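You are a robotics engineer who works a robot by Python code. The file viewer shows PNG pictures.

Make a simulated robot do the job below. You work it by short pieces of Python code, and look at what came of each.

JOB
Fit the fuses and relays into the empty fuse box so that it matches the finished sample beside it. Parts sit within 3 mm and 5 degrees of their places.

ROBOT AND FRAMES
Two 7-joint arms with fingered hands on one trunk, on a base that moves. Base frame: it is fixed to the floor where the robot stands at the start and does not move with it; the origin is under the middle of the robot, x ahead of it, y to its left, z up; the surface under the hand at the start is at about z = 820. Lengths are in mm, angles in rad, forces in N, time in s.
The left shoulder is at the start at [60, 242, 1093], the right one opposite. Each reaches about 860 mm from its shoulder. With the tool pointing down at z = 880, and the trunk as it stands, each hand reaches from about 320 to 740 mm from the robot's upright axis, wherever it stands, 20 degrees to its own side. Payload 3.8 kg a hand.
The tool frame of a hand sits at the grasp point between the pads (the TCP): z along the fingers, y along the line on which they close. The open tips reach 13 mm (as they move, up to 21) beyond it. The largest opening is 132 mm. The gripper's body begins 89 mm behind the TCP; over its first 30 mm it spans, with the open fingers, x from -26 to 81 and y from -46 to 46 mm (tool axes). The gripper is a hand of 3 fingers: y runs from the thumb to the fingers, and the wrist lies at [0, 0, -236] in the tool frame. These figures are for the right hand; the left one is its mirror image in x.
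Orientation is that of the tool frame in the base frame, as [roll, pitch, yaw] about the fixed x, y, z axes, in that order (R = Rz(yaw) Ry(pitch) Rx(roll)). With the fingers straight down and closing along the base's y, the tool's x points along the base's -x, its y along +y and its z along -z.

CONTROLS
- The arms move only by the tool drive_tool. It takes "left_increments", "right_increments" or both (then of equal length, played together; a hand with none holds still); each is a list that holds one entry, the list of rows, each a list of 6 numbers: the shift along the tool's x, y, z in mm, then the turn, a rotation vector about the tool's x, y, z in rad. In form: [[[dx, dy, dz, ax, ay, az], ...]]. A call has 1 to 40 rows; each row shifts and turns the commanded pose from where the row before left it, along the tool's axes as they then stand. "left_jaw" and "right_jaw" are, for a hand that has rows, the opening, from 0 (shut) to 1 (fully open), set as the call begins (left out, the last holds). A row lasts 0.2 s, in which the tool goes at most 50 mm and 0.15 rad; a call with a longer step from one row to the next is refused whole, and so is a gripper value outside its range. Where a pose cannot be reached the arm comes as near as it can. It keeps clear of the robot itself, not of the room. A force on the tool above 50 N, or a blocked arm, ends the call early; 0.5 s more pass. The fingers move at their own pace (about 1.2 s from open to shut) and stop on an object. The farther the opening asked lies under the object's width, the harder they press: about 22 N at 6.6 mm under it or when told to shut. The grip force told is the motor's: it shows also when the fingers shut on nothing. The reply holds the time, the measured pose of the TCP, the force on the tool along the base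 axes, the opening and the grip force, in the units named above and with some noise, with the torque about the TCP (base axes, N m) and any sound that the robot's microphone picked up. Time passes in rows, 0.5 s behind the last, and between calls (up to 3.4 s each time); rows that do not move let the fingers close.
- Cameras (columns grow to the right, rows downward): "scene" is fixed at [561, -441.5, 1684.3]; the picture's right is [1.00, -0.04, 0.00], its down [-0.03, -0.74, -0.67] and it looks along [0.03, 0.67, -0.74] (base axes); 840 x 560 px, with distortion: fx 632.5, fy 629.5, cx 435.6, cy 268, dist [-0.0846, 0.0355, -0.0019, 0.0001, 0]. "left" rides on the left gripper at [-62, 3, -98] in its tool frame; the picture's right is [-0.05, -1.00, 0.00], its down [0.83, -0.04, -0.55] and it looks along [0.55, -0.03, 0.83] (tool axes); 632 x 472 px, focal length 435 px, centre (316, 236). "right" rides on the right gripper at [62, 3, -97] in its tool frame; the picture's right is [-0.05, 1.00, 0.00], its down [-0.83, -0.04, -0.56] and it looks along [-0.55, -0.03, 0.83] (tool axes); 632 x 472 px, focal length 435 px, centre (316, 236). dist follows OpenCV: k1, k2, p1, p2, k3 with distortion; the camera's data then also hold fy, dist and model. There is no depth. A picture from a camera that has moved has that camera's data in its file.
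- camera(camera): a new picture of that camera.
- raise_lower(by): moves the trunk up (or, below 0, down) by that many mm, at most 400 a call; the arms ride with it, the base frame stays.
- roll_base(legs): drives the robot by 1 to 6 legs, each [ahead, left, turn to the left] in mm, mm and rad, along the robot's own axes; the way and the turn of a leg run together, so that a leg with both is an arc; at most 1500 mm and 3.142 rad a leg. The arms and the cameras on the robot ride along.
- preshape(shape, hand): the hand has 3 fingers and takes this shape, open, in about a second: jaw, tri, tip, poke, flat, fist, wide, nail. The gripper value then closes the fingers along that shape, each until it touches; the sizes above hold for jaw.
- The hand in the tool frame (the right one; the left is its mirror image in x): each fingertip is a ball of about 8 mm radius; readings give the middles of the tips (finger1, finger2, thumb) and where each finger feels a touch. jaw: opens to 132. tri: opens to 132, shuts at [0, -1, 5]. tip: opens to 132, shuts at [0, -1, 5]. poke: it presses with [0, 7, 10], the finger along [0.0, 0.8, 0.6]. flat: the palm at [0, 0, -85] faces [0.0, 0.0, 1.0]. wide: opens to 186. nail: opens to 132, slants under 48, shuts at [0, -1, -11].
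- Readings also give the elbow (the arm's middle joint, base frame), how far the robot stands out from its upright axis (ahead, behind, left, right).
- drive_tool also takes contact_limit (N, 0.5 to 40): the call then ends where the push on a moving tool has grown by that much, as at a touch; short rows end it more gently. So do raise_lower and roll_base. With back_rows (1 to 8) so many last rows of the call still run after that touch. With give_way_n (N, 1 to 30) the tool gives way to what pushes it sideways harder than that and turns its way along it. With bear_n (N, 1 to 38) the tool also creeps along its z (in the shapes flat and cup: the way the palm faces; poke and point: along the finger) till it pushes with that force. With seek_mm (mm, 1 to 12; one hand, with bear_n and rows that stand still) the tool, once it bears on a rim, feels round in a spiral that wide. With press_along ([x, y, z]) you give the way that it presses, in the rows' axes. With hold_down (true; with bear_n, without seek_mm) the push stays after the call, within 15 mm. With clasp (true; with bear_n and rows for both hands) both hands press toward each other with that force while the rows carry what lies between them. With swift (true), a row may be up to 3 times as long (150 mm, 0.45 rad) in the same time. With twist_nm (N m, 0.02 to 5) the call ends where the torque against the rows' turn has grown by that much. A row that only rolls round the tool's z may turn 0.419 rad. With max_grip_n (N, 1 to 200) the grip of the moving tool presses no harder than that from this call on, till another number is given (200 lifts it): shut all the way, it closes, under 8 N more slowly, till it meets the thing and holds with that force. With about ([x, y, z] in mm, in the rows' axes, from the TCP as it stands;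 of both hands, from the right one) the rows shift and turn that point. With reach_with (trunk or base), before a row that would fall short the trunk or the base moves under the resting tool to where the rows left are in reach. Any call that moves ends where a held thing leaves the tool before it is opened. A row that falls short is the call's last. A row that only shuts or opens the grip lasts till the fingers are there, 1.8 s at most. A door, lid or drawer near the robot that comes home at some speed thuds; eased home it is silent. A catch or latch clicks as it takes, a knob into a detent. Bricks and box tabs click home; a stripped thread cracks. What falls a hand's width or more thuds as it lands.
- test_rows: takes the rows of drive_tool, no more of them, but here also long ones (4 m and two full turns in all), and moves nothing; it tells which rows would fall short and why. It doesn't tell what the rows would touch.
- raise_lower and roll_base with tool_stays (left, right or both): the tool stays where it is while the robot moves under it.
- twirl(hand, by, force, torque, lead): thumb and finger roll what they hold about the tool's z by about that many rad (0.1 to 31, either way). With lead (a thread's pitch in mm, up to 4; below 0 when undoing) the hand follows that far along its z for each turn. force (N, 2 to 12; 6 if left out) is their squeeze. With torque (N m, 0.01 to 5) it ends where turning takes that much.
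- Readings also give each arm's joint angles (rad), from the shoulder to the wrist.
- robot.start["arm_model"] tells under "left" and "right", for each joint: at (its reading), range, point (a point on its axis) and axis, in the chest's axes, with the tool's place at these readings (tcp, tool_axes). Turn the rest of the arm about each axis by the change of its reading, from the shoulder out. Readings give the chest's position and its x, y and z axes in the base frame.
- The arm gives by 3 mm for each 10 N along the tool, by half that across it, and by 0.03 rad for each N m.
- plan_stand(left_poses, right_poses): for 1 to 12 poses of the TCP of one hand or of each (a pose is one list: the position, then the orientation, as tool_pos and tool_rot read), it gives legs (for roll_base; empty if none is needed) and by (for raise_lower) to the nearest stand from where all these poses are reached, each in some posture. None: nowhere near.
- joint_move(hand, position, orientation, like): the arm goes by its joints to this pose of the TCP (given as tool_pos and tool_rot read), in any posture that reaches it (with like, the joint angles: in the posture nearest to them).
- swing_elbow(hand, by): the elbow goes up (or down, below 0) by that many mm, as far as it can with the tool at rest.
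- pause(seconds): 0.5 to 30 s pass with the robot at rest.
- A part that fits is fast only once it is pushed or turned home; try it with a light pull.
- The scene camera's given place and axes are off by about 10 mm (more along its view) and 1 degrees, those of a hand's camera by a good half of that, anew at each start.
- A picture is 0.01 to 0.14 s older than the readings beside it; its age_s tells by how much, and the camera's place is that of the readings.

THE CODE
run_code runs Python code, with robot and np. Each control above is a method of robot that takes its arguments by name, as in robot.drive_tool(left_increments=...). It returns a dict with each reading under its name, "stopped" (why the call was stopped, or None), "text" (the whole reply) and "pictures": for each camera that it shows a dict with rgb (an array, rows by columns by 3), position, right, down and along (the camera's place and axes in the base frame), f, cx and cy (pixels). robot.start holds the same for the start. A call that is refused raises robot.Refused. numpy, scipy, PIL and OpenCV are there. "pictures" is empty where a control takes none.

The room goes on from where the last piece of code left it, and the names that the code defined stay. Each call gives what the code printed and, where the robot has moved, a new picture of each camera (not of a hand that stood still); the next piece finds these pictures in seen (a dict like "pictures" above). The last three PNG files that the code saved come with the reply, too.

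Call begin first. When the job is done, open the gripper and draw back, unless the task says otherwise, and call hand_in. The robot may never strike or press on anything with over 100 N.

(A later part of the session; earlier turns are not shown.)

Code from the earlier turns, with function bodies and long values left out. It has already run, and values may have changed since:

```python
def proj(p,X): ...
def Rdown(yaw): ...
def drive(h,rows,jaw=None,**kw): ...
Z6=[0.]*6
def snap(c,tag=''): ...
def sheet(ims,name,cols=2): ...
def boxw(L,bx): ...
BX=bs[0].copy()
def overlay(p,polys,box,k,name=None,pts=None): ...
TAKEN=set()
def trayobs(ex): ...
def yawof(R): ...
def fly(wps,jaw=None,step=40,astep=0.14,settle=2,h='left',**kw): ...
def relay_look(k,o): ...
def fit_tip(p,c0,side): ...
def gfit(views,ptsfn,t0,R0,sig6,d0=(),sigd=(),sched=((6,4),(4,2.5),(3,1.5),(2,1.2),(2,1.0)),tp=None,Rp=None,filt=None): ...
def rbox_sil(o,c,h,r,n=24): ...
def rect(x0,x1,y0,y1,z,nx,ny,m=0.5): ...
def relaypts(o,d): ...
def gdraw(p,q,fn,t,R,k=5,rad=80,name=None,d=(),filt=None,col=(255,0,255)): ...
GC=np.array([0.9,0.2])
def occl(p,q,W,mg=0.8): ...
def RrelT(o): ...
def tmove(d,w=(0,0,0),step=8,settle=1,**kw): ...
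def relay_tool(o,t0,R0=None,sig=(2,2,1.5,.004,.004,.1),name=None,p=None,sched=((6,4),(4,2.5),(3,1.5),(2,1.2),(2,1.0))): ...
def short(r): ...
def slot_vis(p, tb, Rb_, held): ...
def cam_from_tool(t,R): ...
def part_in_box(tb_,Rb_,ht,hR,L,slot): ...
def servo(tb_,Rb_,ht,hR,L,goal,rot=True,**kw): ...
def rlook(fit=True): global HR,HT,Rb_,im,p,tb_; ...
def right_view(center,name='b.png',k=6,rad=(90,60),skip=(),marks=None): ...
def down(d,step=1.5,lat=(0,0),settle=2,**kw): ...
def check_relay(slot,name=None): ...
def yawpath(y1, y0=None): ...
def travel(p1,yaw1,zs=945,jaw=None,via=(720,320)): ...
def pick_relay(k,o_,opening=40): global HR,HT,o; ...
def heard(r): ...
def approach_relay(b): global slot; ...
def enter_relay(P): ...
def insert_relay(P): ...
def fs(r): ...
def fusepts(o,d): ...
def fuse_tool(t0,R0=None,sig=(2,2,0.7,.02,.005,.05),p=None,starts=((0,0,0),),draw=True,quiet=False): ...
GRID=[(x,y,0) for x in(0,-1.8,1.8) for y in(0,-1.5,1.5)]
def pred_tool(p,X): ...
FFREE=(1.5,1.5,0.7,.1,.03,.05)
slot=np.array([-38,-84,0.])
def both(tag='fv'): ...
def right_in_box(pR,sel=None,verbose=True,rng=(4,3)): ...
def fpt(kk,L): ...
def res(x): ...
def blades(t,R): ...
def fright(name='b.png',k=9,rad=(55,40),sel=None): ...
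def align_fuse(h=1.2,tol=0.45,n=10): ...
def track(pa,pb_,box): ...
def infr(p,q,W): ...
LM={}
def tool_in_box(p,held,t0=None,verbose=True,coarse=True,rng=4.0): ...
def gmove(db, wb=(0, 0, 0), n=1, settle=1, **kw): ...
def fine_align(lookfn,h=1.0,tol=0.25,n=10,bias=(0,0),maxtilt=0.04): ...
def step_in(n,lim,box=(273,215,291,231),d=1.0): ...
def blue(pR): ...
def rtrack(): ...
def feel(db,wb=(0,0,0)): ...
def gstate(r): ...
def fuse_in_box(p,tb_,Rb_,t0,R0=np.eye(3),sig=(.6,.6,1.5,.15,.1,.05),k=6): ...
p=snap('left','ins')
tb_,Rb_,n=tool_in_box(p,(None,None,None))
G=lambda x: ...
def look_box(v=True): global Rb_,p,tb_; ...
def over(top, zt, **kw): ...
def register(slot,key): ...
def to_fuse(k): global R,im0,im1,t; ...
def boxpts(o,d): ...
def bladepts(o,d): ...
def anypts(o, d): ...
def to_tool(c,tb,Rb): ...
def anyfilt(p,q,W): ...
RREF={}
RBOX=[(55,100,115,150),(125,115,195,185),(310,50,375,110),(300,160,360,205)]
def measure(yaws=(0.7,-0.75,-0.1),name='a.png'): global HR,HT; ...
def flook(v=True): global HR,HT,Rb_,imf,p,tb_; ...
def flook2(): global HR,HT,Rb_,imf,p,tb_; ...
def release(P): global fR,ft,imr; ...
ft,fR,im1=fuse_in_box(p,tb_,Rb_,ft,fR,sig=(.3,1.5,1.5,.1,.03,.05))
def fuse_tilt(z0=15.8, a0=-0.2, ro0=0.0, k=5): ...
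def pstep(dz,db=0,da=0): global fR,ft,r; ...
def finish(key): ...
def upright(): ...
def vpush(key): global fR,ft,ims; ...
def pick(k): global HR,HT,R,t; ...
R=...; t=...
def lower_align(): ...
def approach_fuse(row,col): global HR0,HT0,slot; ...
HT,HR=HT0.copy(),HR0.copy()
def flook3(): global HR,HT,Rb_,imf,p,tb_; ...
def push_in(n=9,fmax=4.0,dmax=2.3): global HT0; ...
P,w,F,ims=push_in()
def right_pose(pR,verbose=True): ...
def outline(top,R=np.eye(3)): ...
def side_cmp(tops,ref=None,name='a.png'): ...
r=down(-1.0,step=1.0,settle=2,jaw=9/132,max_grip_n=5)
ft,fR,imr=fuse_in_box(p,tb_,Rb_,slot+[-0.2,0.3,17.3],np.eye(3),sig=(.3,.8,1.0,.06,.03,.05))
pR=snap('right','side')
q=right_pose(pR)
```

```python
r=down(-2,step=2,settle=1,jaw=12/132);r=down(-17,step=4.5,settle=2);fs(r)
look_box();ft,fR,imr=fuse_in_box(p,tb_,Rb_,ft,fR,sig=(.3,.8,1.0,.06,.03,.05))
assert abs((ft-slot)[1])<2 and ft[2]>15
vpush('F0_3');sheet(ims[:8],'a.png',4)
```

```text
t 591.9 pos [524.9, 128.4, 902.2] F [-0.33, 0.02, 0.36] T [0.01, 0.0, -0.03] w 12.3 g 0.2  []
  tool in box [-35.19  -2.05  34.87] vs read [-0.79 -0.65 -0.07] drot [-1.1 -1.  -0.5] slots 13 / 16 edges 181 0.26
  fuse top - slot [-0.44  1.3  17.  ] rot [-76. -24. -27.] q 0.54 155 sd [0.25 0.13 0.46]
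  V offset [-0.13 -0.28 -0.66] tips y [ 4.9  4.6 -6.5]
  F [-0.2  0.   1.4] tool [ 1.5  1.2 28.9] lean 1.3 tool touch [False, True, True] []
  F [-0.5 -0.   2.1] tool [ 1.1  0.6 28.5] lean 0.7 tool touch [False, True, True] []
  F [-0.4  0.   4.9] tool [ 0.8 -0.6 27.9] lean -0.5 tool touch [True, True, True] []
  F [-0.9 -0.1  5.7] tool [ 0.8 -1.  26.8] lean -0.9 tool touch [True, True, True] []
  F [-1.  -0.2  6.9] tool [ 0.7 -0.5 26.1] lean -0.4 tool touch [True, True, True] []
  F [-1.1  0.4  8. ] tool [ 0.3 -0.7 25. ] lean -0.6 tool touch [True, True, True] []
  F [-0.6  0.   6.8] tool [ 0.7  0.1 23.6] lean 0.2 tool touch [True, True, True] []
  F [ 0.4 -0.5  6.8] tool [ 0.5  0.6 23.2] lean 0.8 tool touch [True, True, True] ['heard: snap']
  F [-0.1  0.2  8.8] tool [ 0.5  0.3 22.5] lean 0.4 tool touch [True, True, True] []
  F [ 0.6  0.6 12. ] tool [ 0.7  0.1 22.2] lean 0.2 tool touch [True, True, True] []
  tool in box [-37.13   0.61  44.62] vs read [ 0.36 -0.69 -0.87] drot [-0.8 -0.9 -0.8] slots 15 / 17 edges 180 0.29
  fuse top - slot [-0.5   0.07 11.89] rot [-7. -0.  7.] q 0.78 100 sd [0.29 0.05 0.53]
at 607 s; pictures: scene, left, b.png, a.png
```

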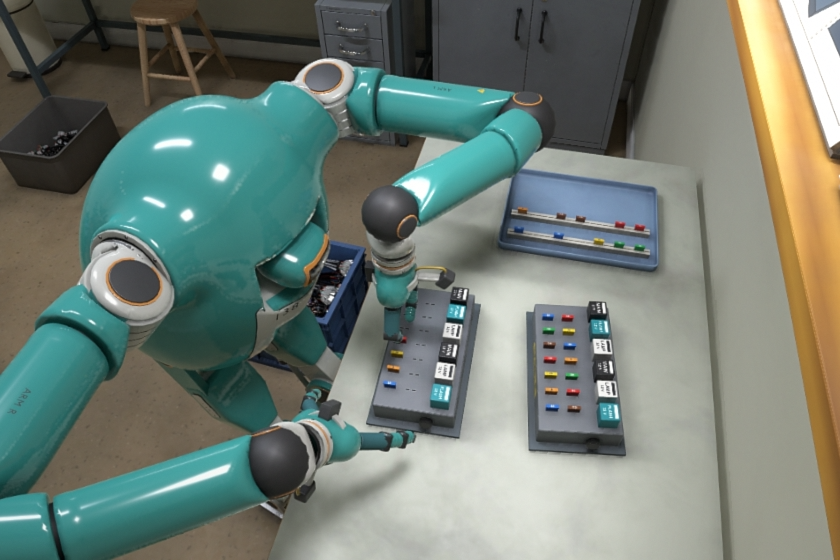

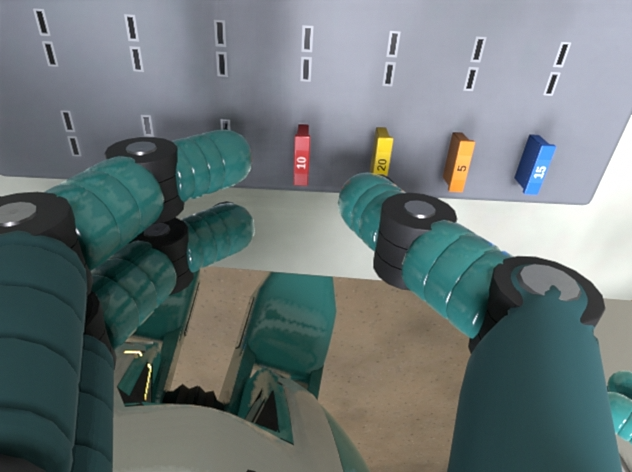

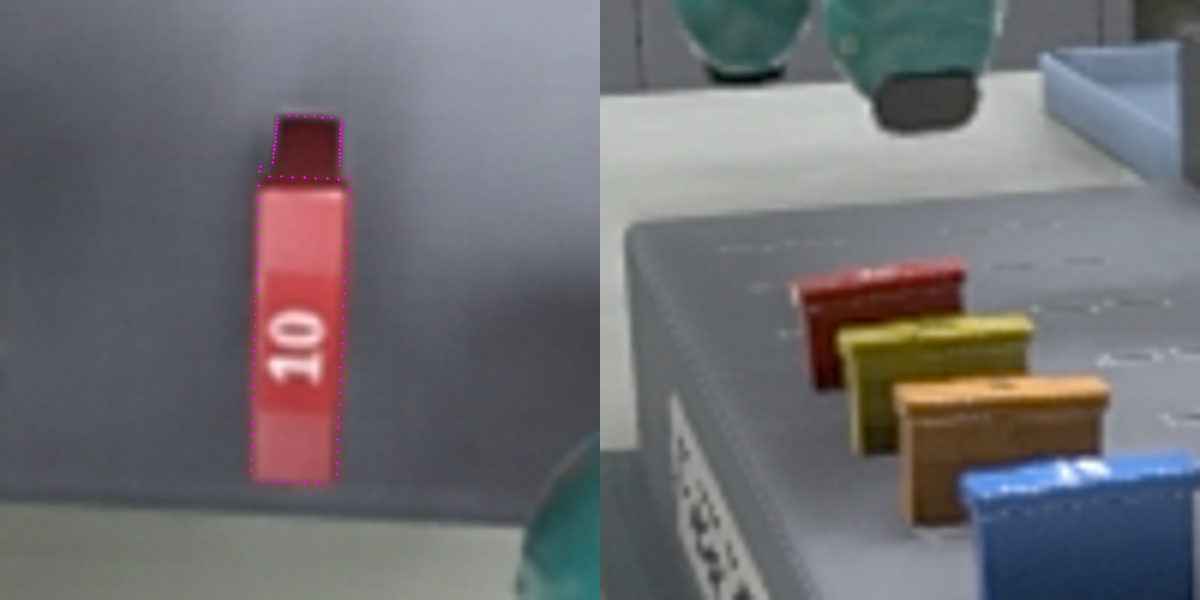

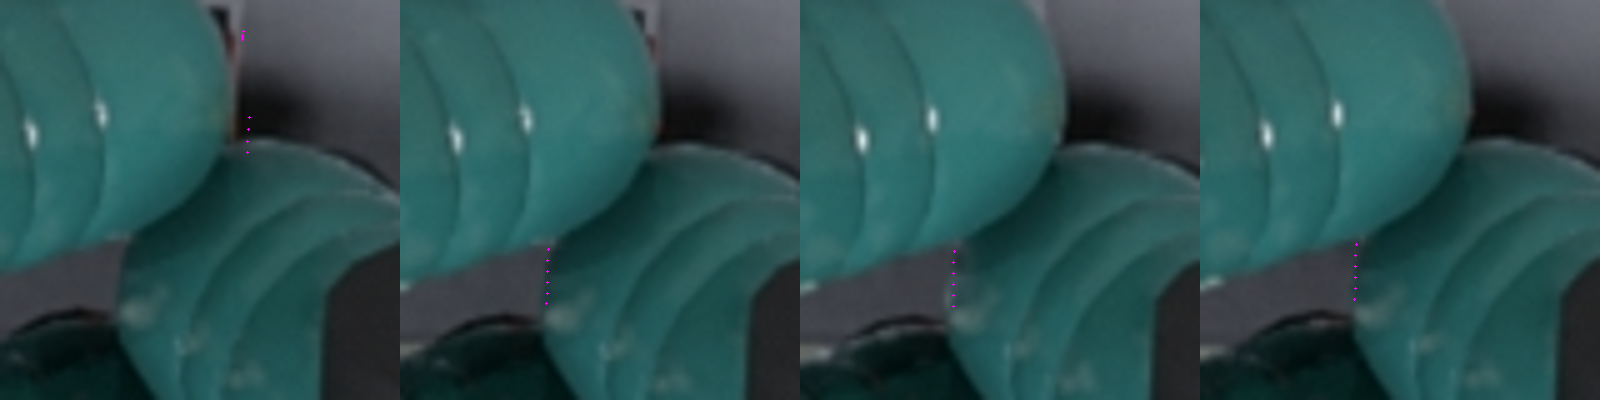

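```python
def pick(k):
    global t,R,HT,HR
    to_fuse(k)
    r=drive('left',[Z6]*5,jaw=0,max_grip_n=5);tc=r.get('left_touch');print(tc,r['left_grasp_force'])
    t,R,w,inf,im=fuse_tool(t,R,FFREE,starts=GRID);sheet([im1,im],'b.png')
    assert tc and all(x is not None for x in tc) and abs(w[2])<0.1 and inf['q']>0.35 and abs(t[0]-GC[0])<1.5
    lift(k,im)
def lift(k,im):
    global t,R,HT,HR
    tmove([0,0,-9],step=2.5,settle=2);r=tmove([0,0,-20],step=6,settle=3);tc=r.get('left_touch');print(tc,r['left_grasp_force'])
    t,R,w,inf,im2=fuse_tool(t,R,FFREE,starts=GRID);sheet([im,im2],'b.png')
    TAKEN.add(k);HT,HR=t,R
    assert tc and all(x is not None for x in tc) and abs(w[2])<0.12 and inf['q']>0.35
pick('n4');measure()
```

```text
fuse in tool [ 0.   -0.18 27.3 ] rot mrad [-8. -0.  3.] q 0.73 96 tip [ 0.   -0.03 45.8 ] sd [0.26 0.05 0.53] [10.  5.  7.]
  fuse in tool [ 1.65  0.37 11.78] rot mrad [-6.  1.  6.] q 0.65 101 tip [ 1.66  0.47 30.28] sd [0.28 0.05 0.52] [9. 5. 7.]
  fuse in tool [ 1.49 -0.28  1.2 ] rot mrad [-0. -0.  7.] q 0.62 98 tip [ 1.48 -0.28 19.7 ] sd [0.28 0.04 0.51] [9. 5. 6.]
  fuse in tool [ 1.5  -0.27  1.29] rot mrad [-5. -0. -5.] q 0.66 98 tip [ 1.49 -0.18 19.79] sd [0.3  0.05 0.51] [10.  5.  6.]
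  fuse in tool [1.39 0.46 3.08] rot mrad [-8.  1. -4.] q 0.58 98 tip [ 1.41  0.61 21.58] sd [0.27 0.05 0.49] [10.  5.  6.]
  fuse in tool [0.24 0.92 1.62] rot mrad [0. 0. 8.] q 0.6 98 tip [ 0.24  0.91 20.12] sd [0.27 0.05 0.5 ] [10.  5.  6.]
  fuse in tool [ 0.89 -0.33  1.33] rot mrad [-2.  0.  6.] q 0.59 98 tip [ 0.89 -0.3  19.83] sd [0.26 0.04 0.48] [10.  5.  6.]
[[-10.2, 2.8, 2.9], [9.7, 2.4, 3.5], [0.3, -1.5, 2.2]] 4.9
  fuse in tool [1.54 0.82 1.16] rot mrad [103.  -3. -23.] q 0.55 98 tip [ 1.47 -1.08 19.56] sd [0.33 0.06 0.6 ] [12. 15. 10.]
[[-9.4, 2.7, 3.4], [8.6, 3.2, 2.5], [-0.3, -2.1, 2.0]] 4.8
  fuse in tool [1.42 0.86 0.92] rot mrad [ 88.  -3. -30.] q 0.59 101 tip [ 1.34 -0.77 19.35] sd [0.28 0.09 0.52] [10. 12.  9.]
  tool in box [-45.84 -73.35  55.64] vs read [ 1.59  0.08 -0.43] drot [-0.1  0.  -2.3] slots 3 / 3 edges 191 0.14
  right shift [ 0.06 -0.12] [0.14 0.  ] 4 / 4
  tool in box [-44.57 -71.14  52.61] vs read [-0.33 -1.5   0.03] drot [-4.1 -0.4 -0.6] slots 4 / 5 edges 73 0.32
  right shift [0.12 0.  ] [0.06 0.  ] 3 / 4
  tool in box [-44.71 -72.85  54.06] vs read [ 0.09 -1.35 -0.01] drot [-0.6 -0.4 -0.1] slots 6 / 9 edges 198 0.36
  right shift [0.12 0.12] [0.06 0.  ] 3 / 4
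  fuse in tool [1.28 0.67 0.86] rot mrad [85. -7. 26.] q 0.59 96 tip [ 1.17 -0.9  19.29] sd [0.25 0.08 0.42] [12.  8. 10.]
  MEASURED [ 0.29  0.59 -0.78] [72. -2. 30.] tip [ 0.27 -0.75 17.67] q 0.63 136
at 627 s; pictures: scene, left, b.png, a.png
```

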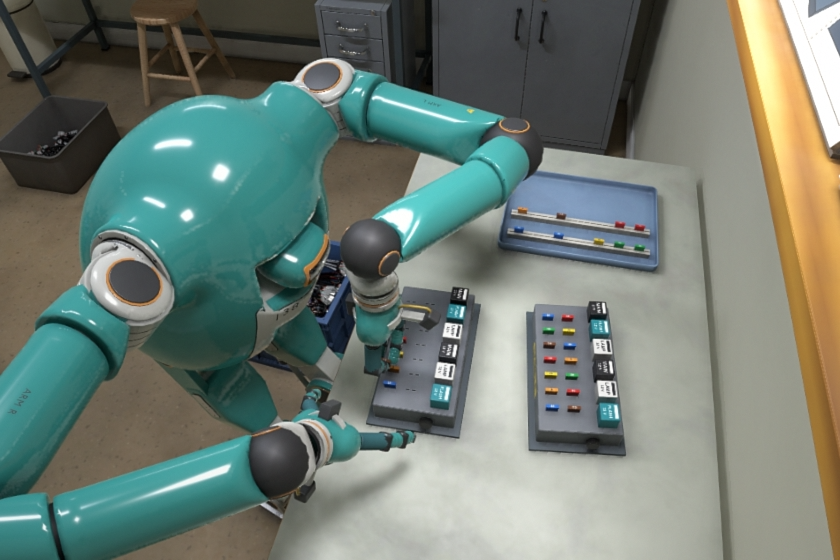

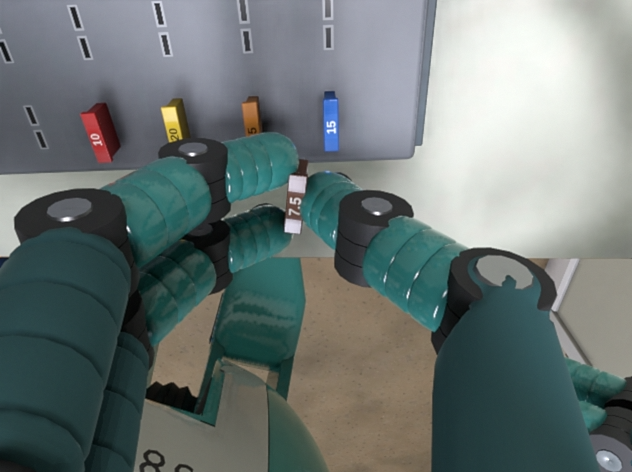

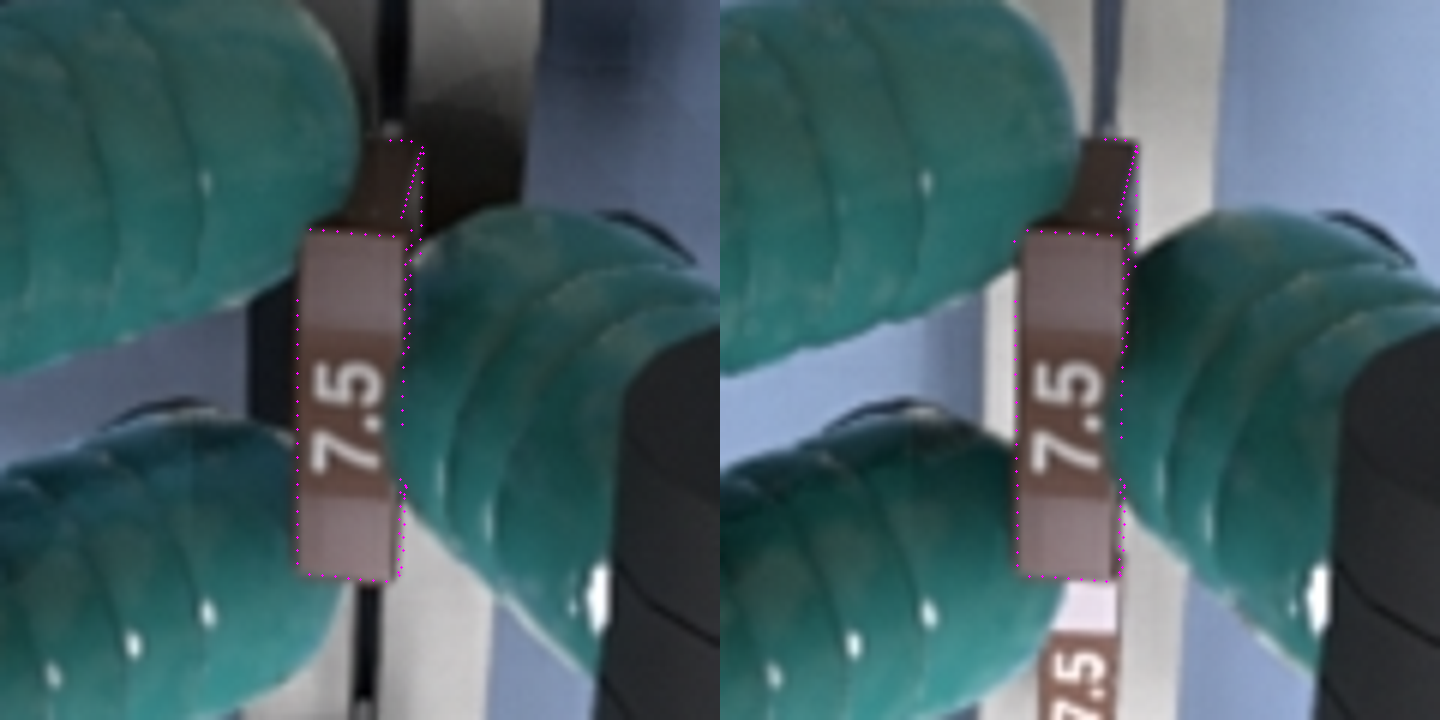

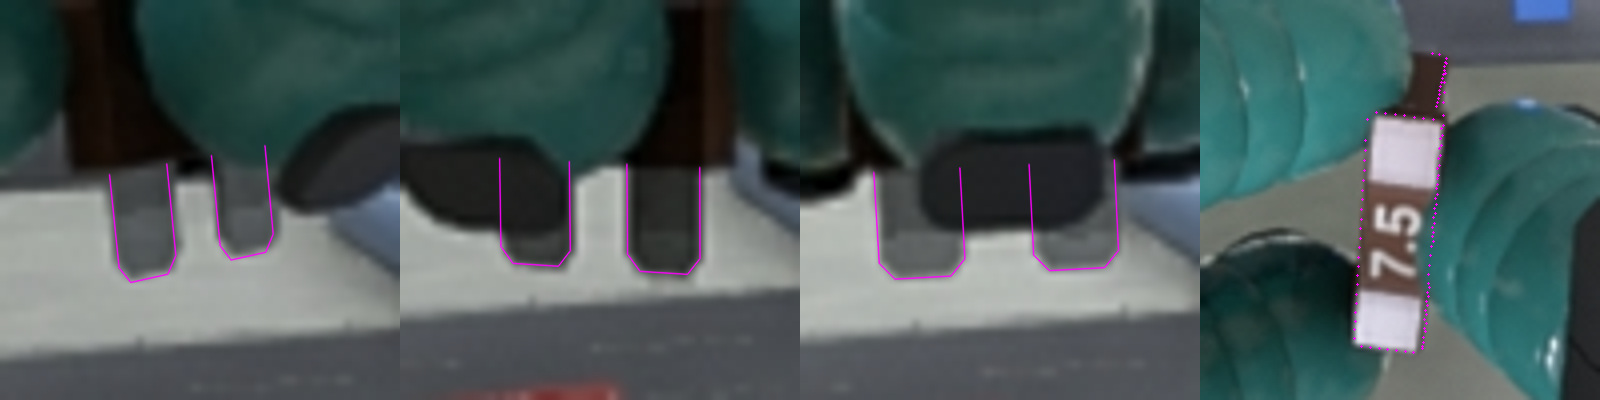

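```python
P=approach_fuse(0,2)
assert np.abs(P-slot)[:2].max()<0.6
P,w,F,ims=push_in()
sheet(ims[-3:],'b.png',3)
def sidecheck(ref):
    global pR,q
    pR=snap('right','side');q=right_pose(pR);top=tb_+Rb_@HT-slot
    side_cmp(([top[0],top[1],18.5],[top[0],top[1],17.3],[top[0],top[1],16.0]),ref)
sidecheck('F0_3')
```

```text
tool in box [-39.3   27.14  33.37] vs read [ 0.13 -0.82 -0.96] drot [ 1.5 -3.5 -1.7] slots 12 / 13 edges 172 0.3
  TIP [-1.56 -0.2  15.69] rot [10. -9. -8.] | hand drift [ 0.11 -0.03 -0.  ] [-7. -2.  8.] q 0.62 slots 12 e 0.3
  tool in box [-39.32  27.14  33.36] vs read [ 0.11 -0.81 -0.97] drot [ 1.5 -3.9 -1.7] slots 12 / 13 edges 172 0.31
  TIP [-1.57 -0.19 15.68] rot [10. -9. -7.] | hand drift [ 0.11 -0.04 -0.  ] [-8. -2.  7.] q 0.62 slots 12 e 0.31
  tool in box [-38.25  26.05  26.24] vs read [ 0.06 -0.75 -0.41] drot [ 1.6 -3.2 -1.3] slots 13 / 13 edges 132 0.32
  TIP [-0.36 -1.68  8.56] rot [15. -6. -9.] | hand drift [-0.07 -0.52 -0.03] [-13.   0.   8.] q 0.56 slots 13 e 0.32
  TIP [ 0.45 -0.25  2.75] rot [ 5. -5. -7.] | hand drift [-0.08 -0.51 -0.03] [-4.  0.  6.] q 0.54 slots 12 e 0.34
  TIP [0.64 0.33 2.55] rot [17. 23. -5.] | hand drift [-0.1  -0.5  -0.03] [-3.  0.  6.] q 0.53 slots 11 e 0.35
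  TIP [ 0.16 -0.13  1.6 ] rot [  6.   5. -12.] | hand drift [-0.1  -0.4  -0.03] [ 2. -1. 13.] q 0.52 slots 12 e 0.34
  TIP [ 0.1  -0.05  2.64] rot [  8.   4. -14.] | hand drift [-0.09 -0.32 -0.02] [ 0. -1. 22.] q 0.52 slots 12 e 0.35
  TIP [ 0.12 -0.04  2.75] rot [6. 5. 4.] | hand drift [-0.1  -0.32 -0.02] [ 1. -1. 23.] q 0.53 slots 12 e 0.34
  TOP [-0.6 -0.3 19.6] TIP [-0.7 -0.1  1.1] rot [7. 6. 5.] | drift [0. 0. 0.] q 0.54 tool [-0.4 -0.5 18.8] F [-0.3  0.2  0.2] [] 
  TOP [-0.6 -0.4 19.1] TIP [-0.7 -0.4  0.6] rot [1. 4. 5.] | drift [ 0.   0.1 -0.3] q 0.47 tool [-0.4 -0.6 18. ] F [-0.1 -0.3  0.5] [] 
  TOP [-0.2 -0.4 18.4] TIP [-0.3 -0.4 -0.1] rot [-1.  4.  5.] | drift [ 0.   0.2 -0.5] q 0.47 tool [-0.  -0.7 17.1] F [ 0.1 -0.4  1.5] [] 
  TOP [ 0.3 -0.4 17.8] TIP [ 0.1 -0.4 -0.7] rot [-2. 11.  0.] | drift [ 0.   0.2 -0.6] q 0.45 tool [ 0.5 -0.8 16.3] F [-0.5 -0.6  2.1] [] 
  TOP [ 0.   0.4 17.3] TIP [ 0.2  0.4 -1.2] rot [-0. -8. -1.] | drift [ 0.   0.5 -1. ] q 0.49 tool [ 0.2 -0.2 15.4] F [ 0.2 -1.1  3.2] [] 
  TOP [ 0.1  1.2 16.8] TIP [ 0.1  1.2 -1.7] rot [ 3. -2.  0.] | drift [-0.   1.4 -1. ] q 0.34 tool [ 0.3 -0.4 14.9] F [ 0.1 -0.1  3.2] [] 
  TOP [ 0.1  0.5 16.5] TIP [ 0.1  0.5 -2. ] rot [-2. -1.  3.] | drift [ 0.   1.4 -1.4] q 0.46 tool [ 0.3 -0.9 14.1] F [-0.4  0.3  5.1] [] 
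  right shift [-0.38 -0.12] [0.16 0.  ] 3 / 4
at 638 s; pictures: scene, left, b.png, a.png
```

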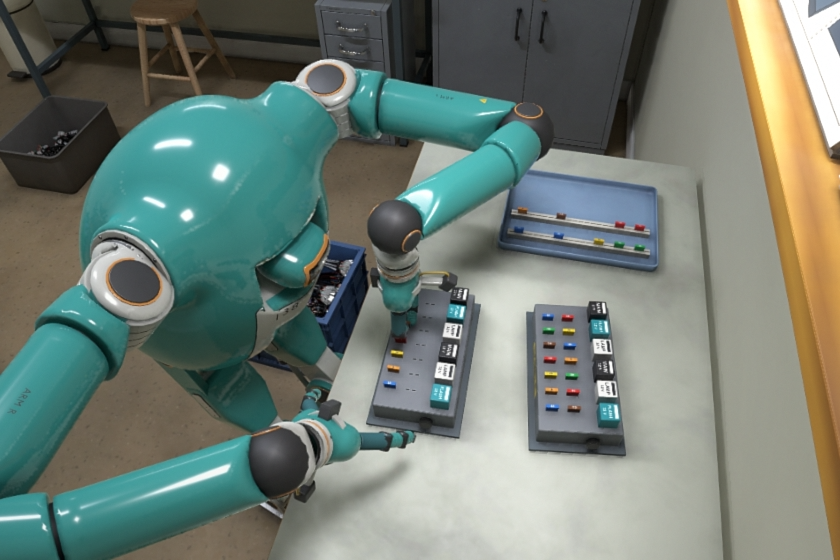

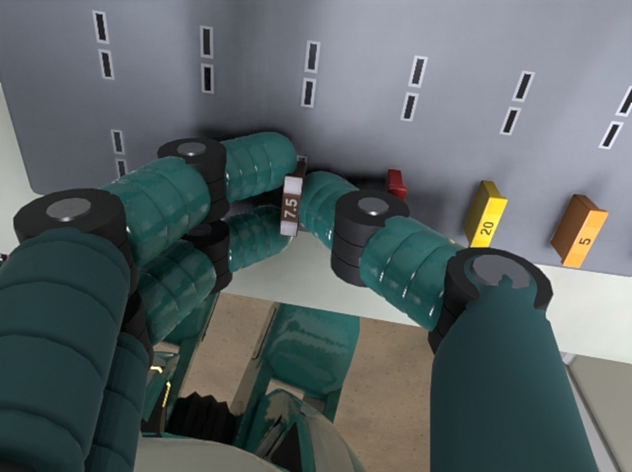

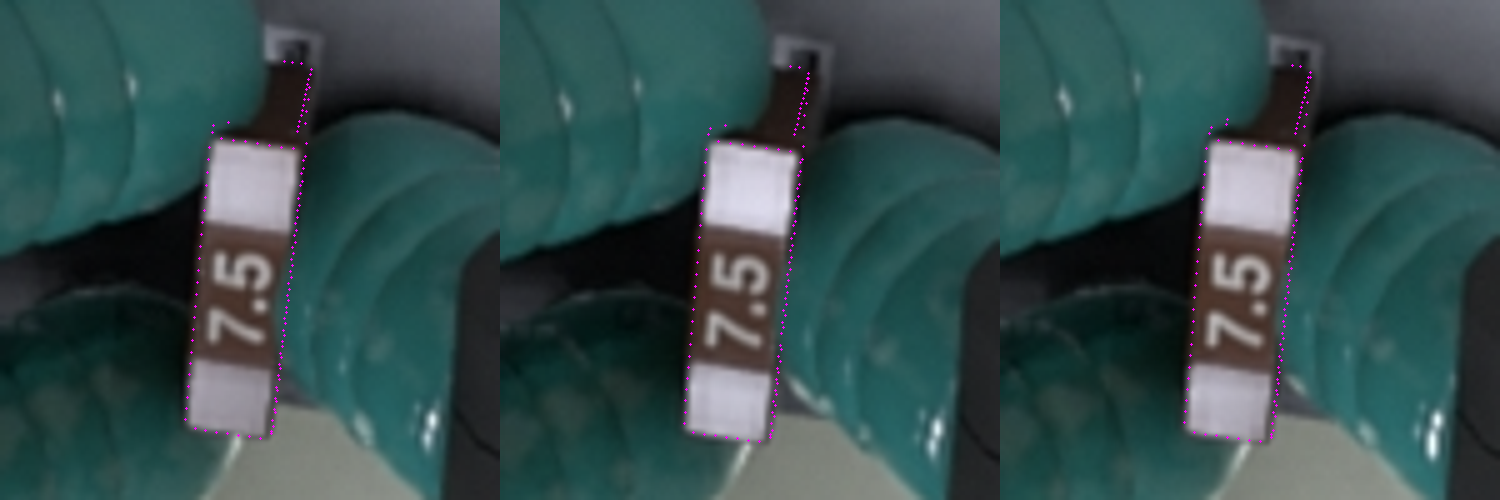

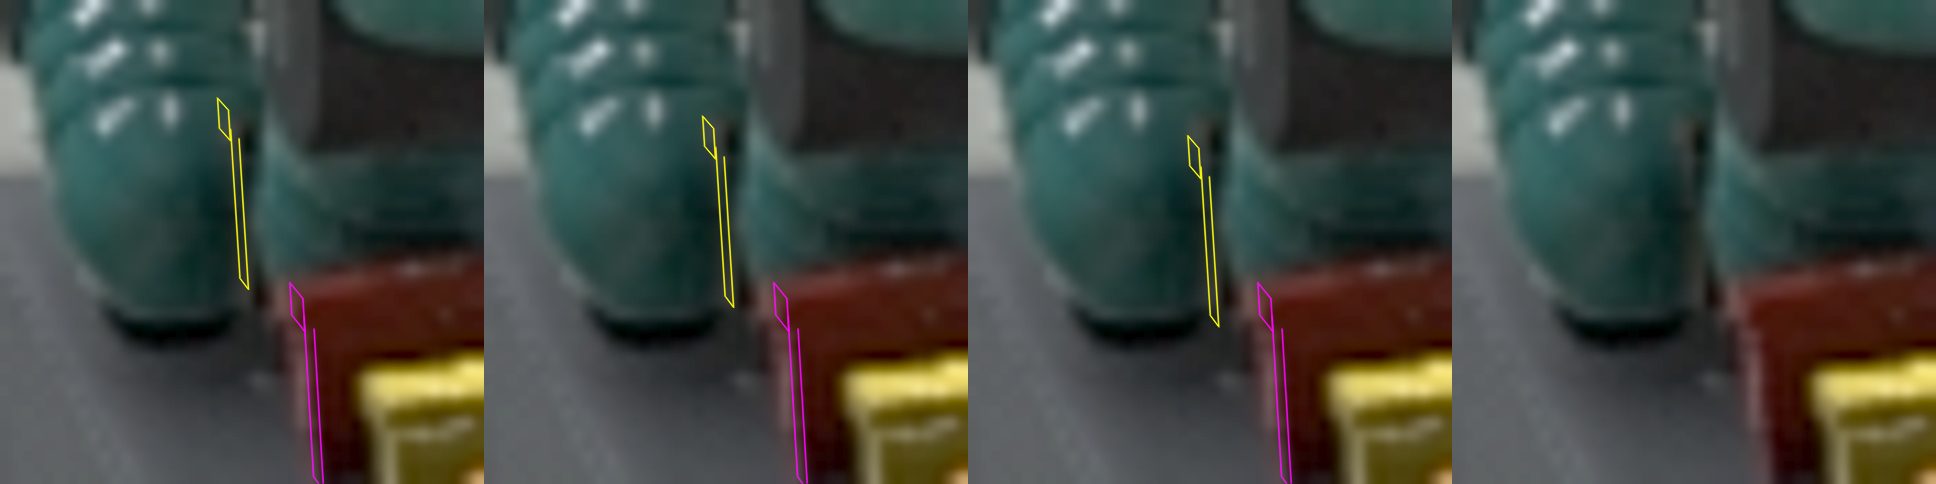

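```python
release(P);assert abs((ft-slot)[1])<2 and 14.5<ft[2]<18
vpush('F0_2')
```

```text
t 640.0 pos [527.2, 156.9, 881.6] F [0.6, 0.4, 0.6] T [-0.03, -0.04, 0.02] w 11.0 g 0.1  []
   t 641.3 pos [528.3, 158.0, 898.7] F [-0.34, -0.25, -0.35] T [-0.01, -0.02, 0.02] w 10.2 g 0.0  []
  tool in box [-37.82  27.    32.51] vs read [ 0.01 -1.04  0.12] drot [ 1.5 -2.8  0.4] slots 12 / 15 edges 131 0.42
  fuse top - slot [-0.09  0.46 16.02] rot [-12. -12.  14.] q 0.47 124 sd [0.25 0.08 0.54]
  V offset [-0.15  0.53 -0.56] tips y [ 5.5  5.4 -6.3]
  F [-0.3  0.3  2.4] tool [ 1.3 -0.1 28.1] lean 0.7 tool touch [False, True, True] []
  F [-1.3  0.6  4.5] tool [ 0.9 -0.2 27.5] lean 0.6 tool touch [True, True, True] []
  F [-0.9  0.4  5.7] tool [ 0.8 -1.4 26.7] lean -0.7 tool touch [True, True, True] []
  F [-1.   0.1  6.3] tool [ 0.4 -0.8 26.3] lean -0.0 tool touch [True, True, True] []
  F [-1.6  0.3  8.2] tool [ 0.9 -1.  25.5] lean -0.2 tool touch [True, True, True] []
  F [-1.8  0.7  8.2] tool [ 0.9 -0.6 24.1] lean 0.2 tool touch [True, True, True] []
  F [-1.3  0.7  7. ] tool [ 0.7 -0.7 22.9] lean 0.1 tool touch [True, True, True] ['heard: snap']
  F [-1.2  1.3  8.8] tool [ 0.9 -0.6 21.8] lean 0.1 tool touch [True, True, True] []
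  F [-0.8  1.4 12.3] tool [ 0.8 -0.7 21.5] lean 0.1 tool touch [True, True, True] []
  tool in box [-37.28  27.95  44.74] vs read [-0.03 -0.47 -0.72] drot [-1.2 -1.9 -0.8] slots 12 / 14 edges 239 0.32
  fuse top - slot [-0.1  -0.19 11.54] rot [  7. -18.  15.] q 0.71 96 sd [0.24 0.06 0.61]
at 656 s; pictures: scene, left, b.png
```

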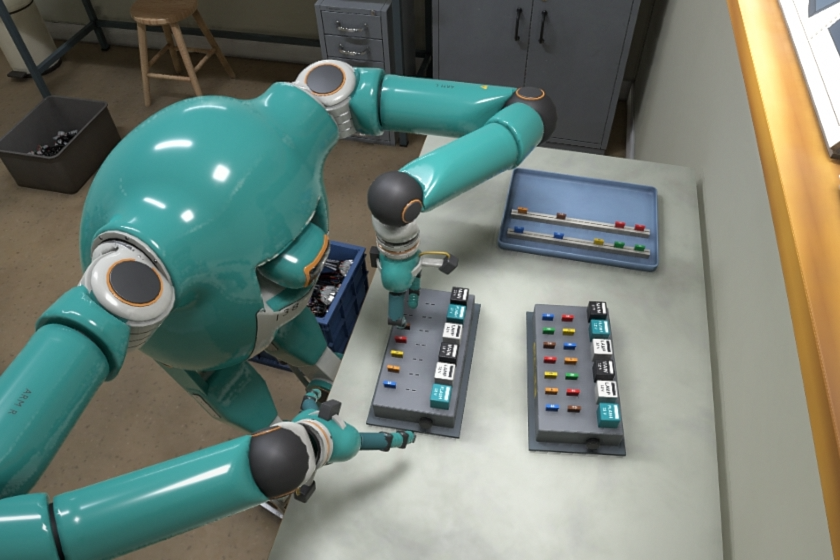

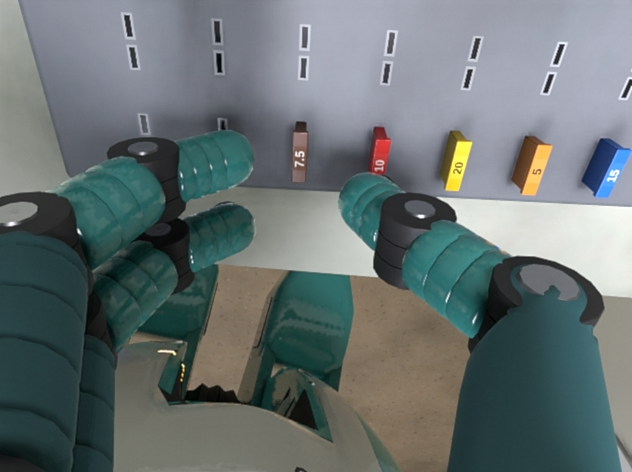

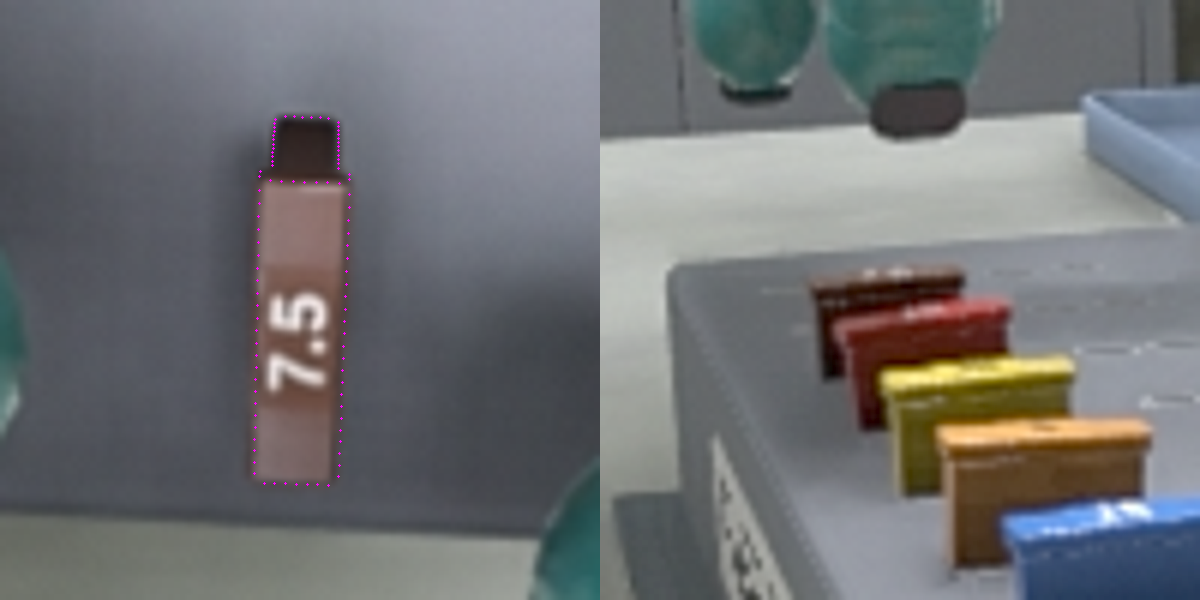

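```python
from scipy.ndimage import map_coordinates
def top_slope(pR,q,key,b_edge=2.5,a=(-7.5,7.5)):
    # height of the far top edge (silhouette) along the fuse, from the side camera
    c=LM[key][0].copy();c[2]=12.0;img=pR['rgb'].astype(float);A=np.linspace(a[0],a[1],16);Z=np.arange(-2.0,2.6,0.05);out=[]
    for a_ in A:
        uv=proj(q,np.array([c+[a_,b_edge,z] for z in Z]))
        v=np.stack([map_coordinates(img[...,ch],[uv[:,1],uv[:,0]],order=3,mode='nearest') for ch in range(3)],1)
        g=np.linalg.norm(np.gradient(v,axis=0),axis=1);out.append(Z[np.argmax(g)])
    out=np.array(out);m=np.polyfit(A,out,1);return m,out
pR=snap('right','side');q=right_pose(pR)
ims=[]
for key in ['F0_6','F0_5','F0_4','F0_3','F0_2']:
    c3=LM[key][0].copy();c3[2]=12;c=proj(q,c3+[0,0,-3])[0].round()
    m=[(proj(q,c3+np.array([[-9.45,s,0],[9.45,s,0]])),(255,0,255)) for s in(-2.5,2.5)]+[(proj(q,c3+np.array([[-9.45,-2.5,-2],[9.45,-2.5,-2]])),(255,0,255))]
    ims.append(G(overlay(pR,m,(c[0]-24,c[1]-16,c[0]+24,c[1]+16),13)[::-1,::-1]))
    print(key,top_slope(pR,q,key,-2.5)[0],top_slope(pR,q,key,-2.5)[1].round(1))
sheet(ims,'a.png',3)
```

```text
right shift [-0.12 -0.25] [0.1  0.06] 3 / 4
F0_6 [-0.04  0.34] [ 1.4 -0.3 -0.4 -0.5 -0.3  1.9  1.7  1.7  1.6 -0.  -0.2 -0.3 -0.  -0.1 -0.1 -0.2]
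F0_5 [-0.09  0.37] [ 0.3  0.3  1.9  2.   0.1  0.4  0.3  0.2  0.1  1.8 -0.  -0.1 -0.2 -0.2 -0.3 -0.3]
F0_4 [-0.05  0.29] [ 1.  -0.4 -0.4  1.4  1.3  1.2 -0.3 -0.3 -0.4  1.5  1.4 -0.1 -0.1 -0.2 -0.3 -0.3]
F0_3 [-0.02  1.14] [1.1 1.2 0.1 1.5 1.5 0.4 1.9 1.9 1.9 1.9 2.1 0.3 0.7 0.7 0.5 1. ]
F0_2 [ 0.02 -0.37] [-0.7 -0.7 -0.7 -0.3 -0.3 -0.1 -0.3 -0.3 -0.1 -0.1 -0.2 -0.2 -0.3 -0.3 -0.4 -0.4]
at 656 s; pictures: a.png
```

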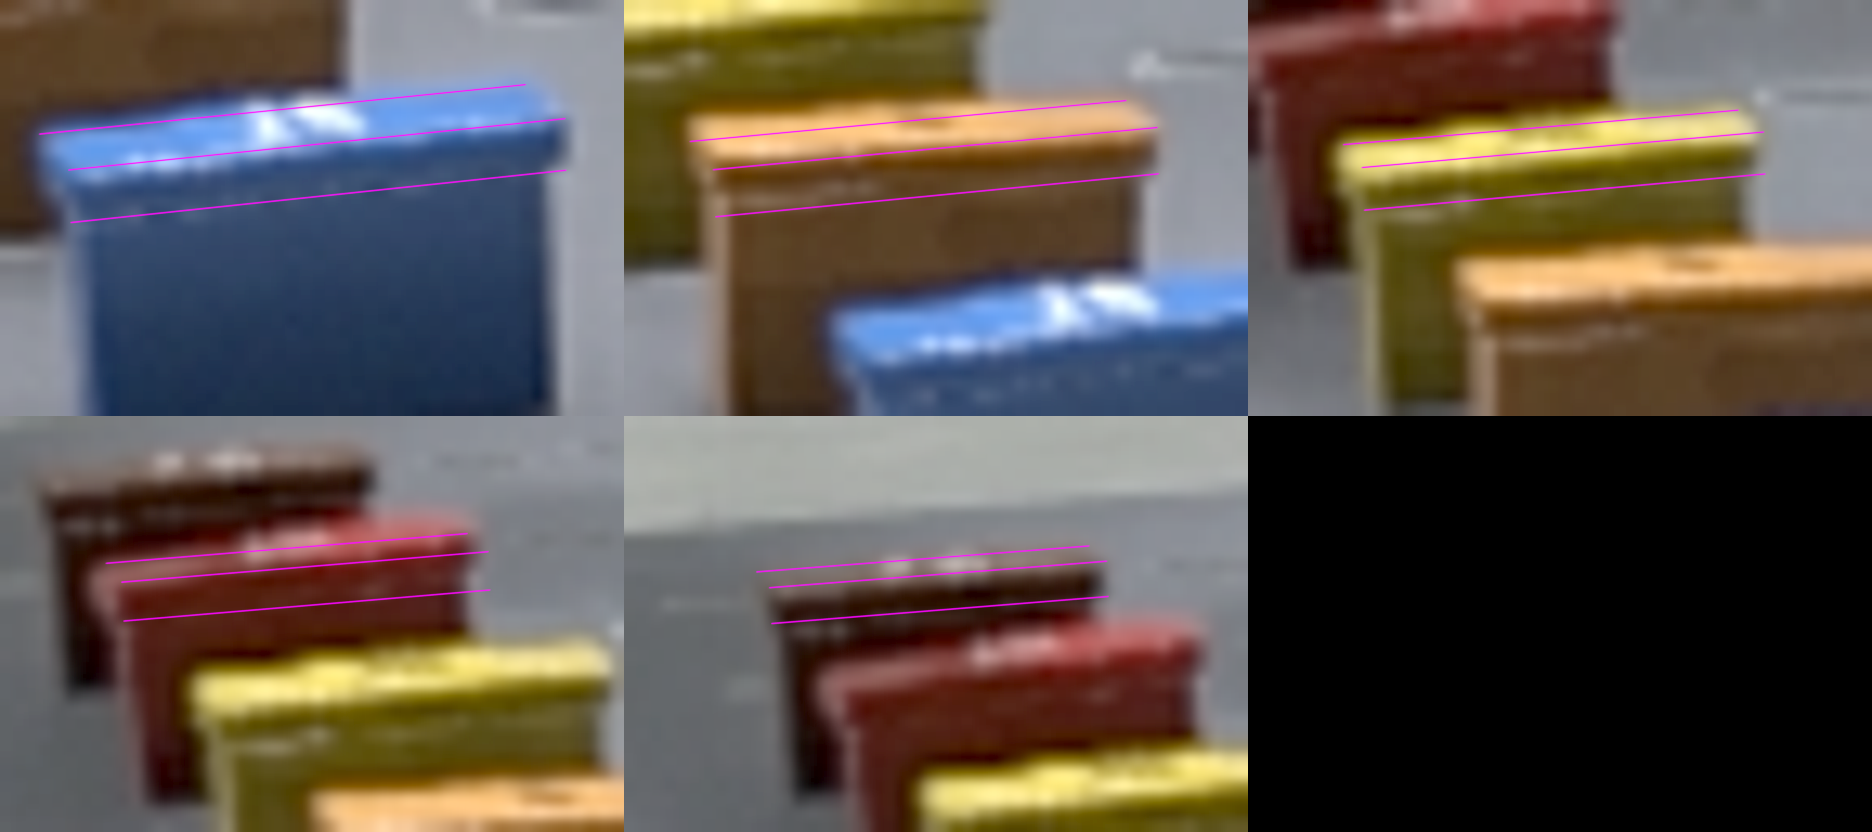

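```python
def reseat(key,da,fmax=10.5):
    global slot
    slot=LM[key][0]*[1,1,0]
    fly([(boxw(slot+[da,6,33],BX)[0],Rdown(np.pi+BX[3]))]);r=drive('left',[Z6]*4,jaw=0,max_grip_n=1.5);th=np.array(r['left_fingertips'])[2];print('tips',r['left_fingertips'])
    goal=slot+[da+th[0],-th[1],12+th[2]+8+3]
    for i in range(4):
        look_box(False);e=goal-tb_
        if i and np.abs(e[:2]).max()<0.8 and abs(e[2])<1:break
        gmove(e,n=2,settle=2,contact_limit=5)
    log=[]
    for i in range(14):
        r=down(1.2,settle=3);F=r['left_mean force'];log.append((round(F[2],1),heard(r) or ''))
        if F[2]>fmax or np.hypot(F[0],F[1])>4:break
    look_box(False);print(log,'tool',tb_-slot,r.get('left_touch'))
    down(-14,step=3.5,settle=2)
def slopes(keys,name='a.png',cols=3):
    global pR,q
    pR=snap('right','side');q=right_pose(pR);ims=[]
    for key in keys:
        c3=LM[key][0].copy();c3[2]=12;c=proj(q,c3+[0,0,-3])[0].round()
        m=[(proj(q,c3+np.array([[-9.45,s,0],[9.45,s,0]])),(255,0,255)) for s in(-2.5,2.5)]+[(proj(q,c3+np.array([[-9.45,-2.5,-2],[9.45,-2.5,-2]])),(255,0,255))]
        ims.append(G(overlay(pR,m,(c[0]-24,c[1]-16,c[0]+24,c[1]+16),13)[::-1,::-1]))
    sheet(ims,name,cols)
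reseat('F0_3',6);reseat('F0_5',-6)
down(-15,step=5,jaw=24/132,max_grip_n=200)
slopes(['F0_6','F0_5','F0_4','F0_3','F0_2'])
```

```text
tips [[-11.5, 6.8, 6.2], [12.5, 5.5, 5.4], [0.4, -4.3, 4.1]]
[(2.3, ''), (4.0, ''), (5.1, ''), (6.8, ''), (9.4, ''), (11.6, '')] tool [ 6.11  3.   24.47] [None, None, [1.5, -2.8, 11.9]]
tips [[-11.5, 6.8, 6.2], [12.5, 5.5, 5.4], [-0.3, -3.9, 4.8]]
[(0.3, ''), (2.0, ''), (5.0, ''), (6.3, ''), (7.5, ''), (9.3, ''), (11.7, '')] tool [-7.19  3.2  24.35] [None, None, [-1.5, -2.5, 12.0]]
  right shift [ 0.12 -0.12] [0.06 0.06] 3 / 4
at 681 s; pictures: scene, left, a.png
```

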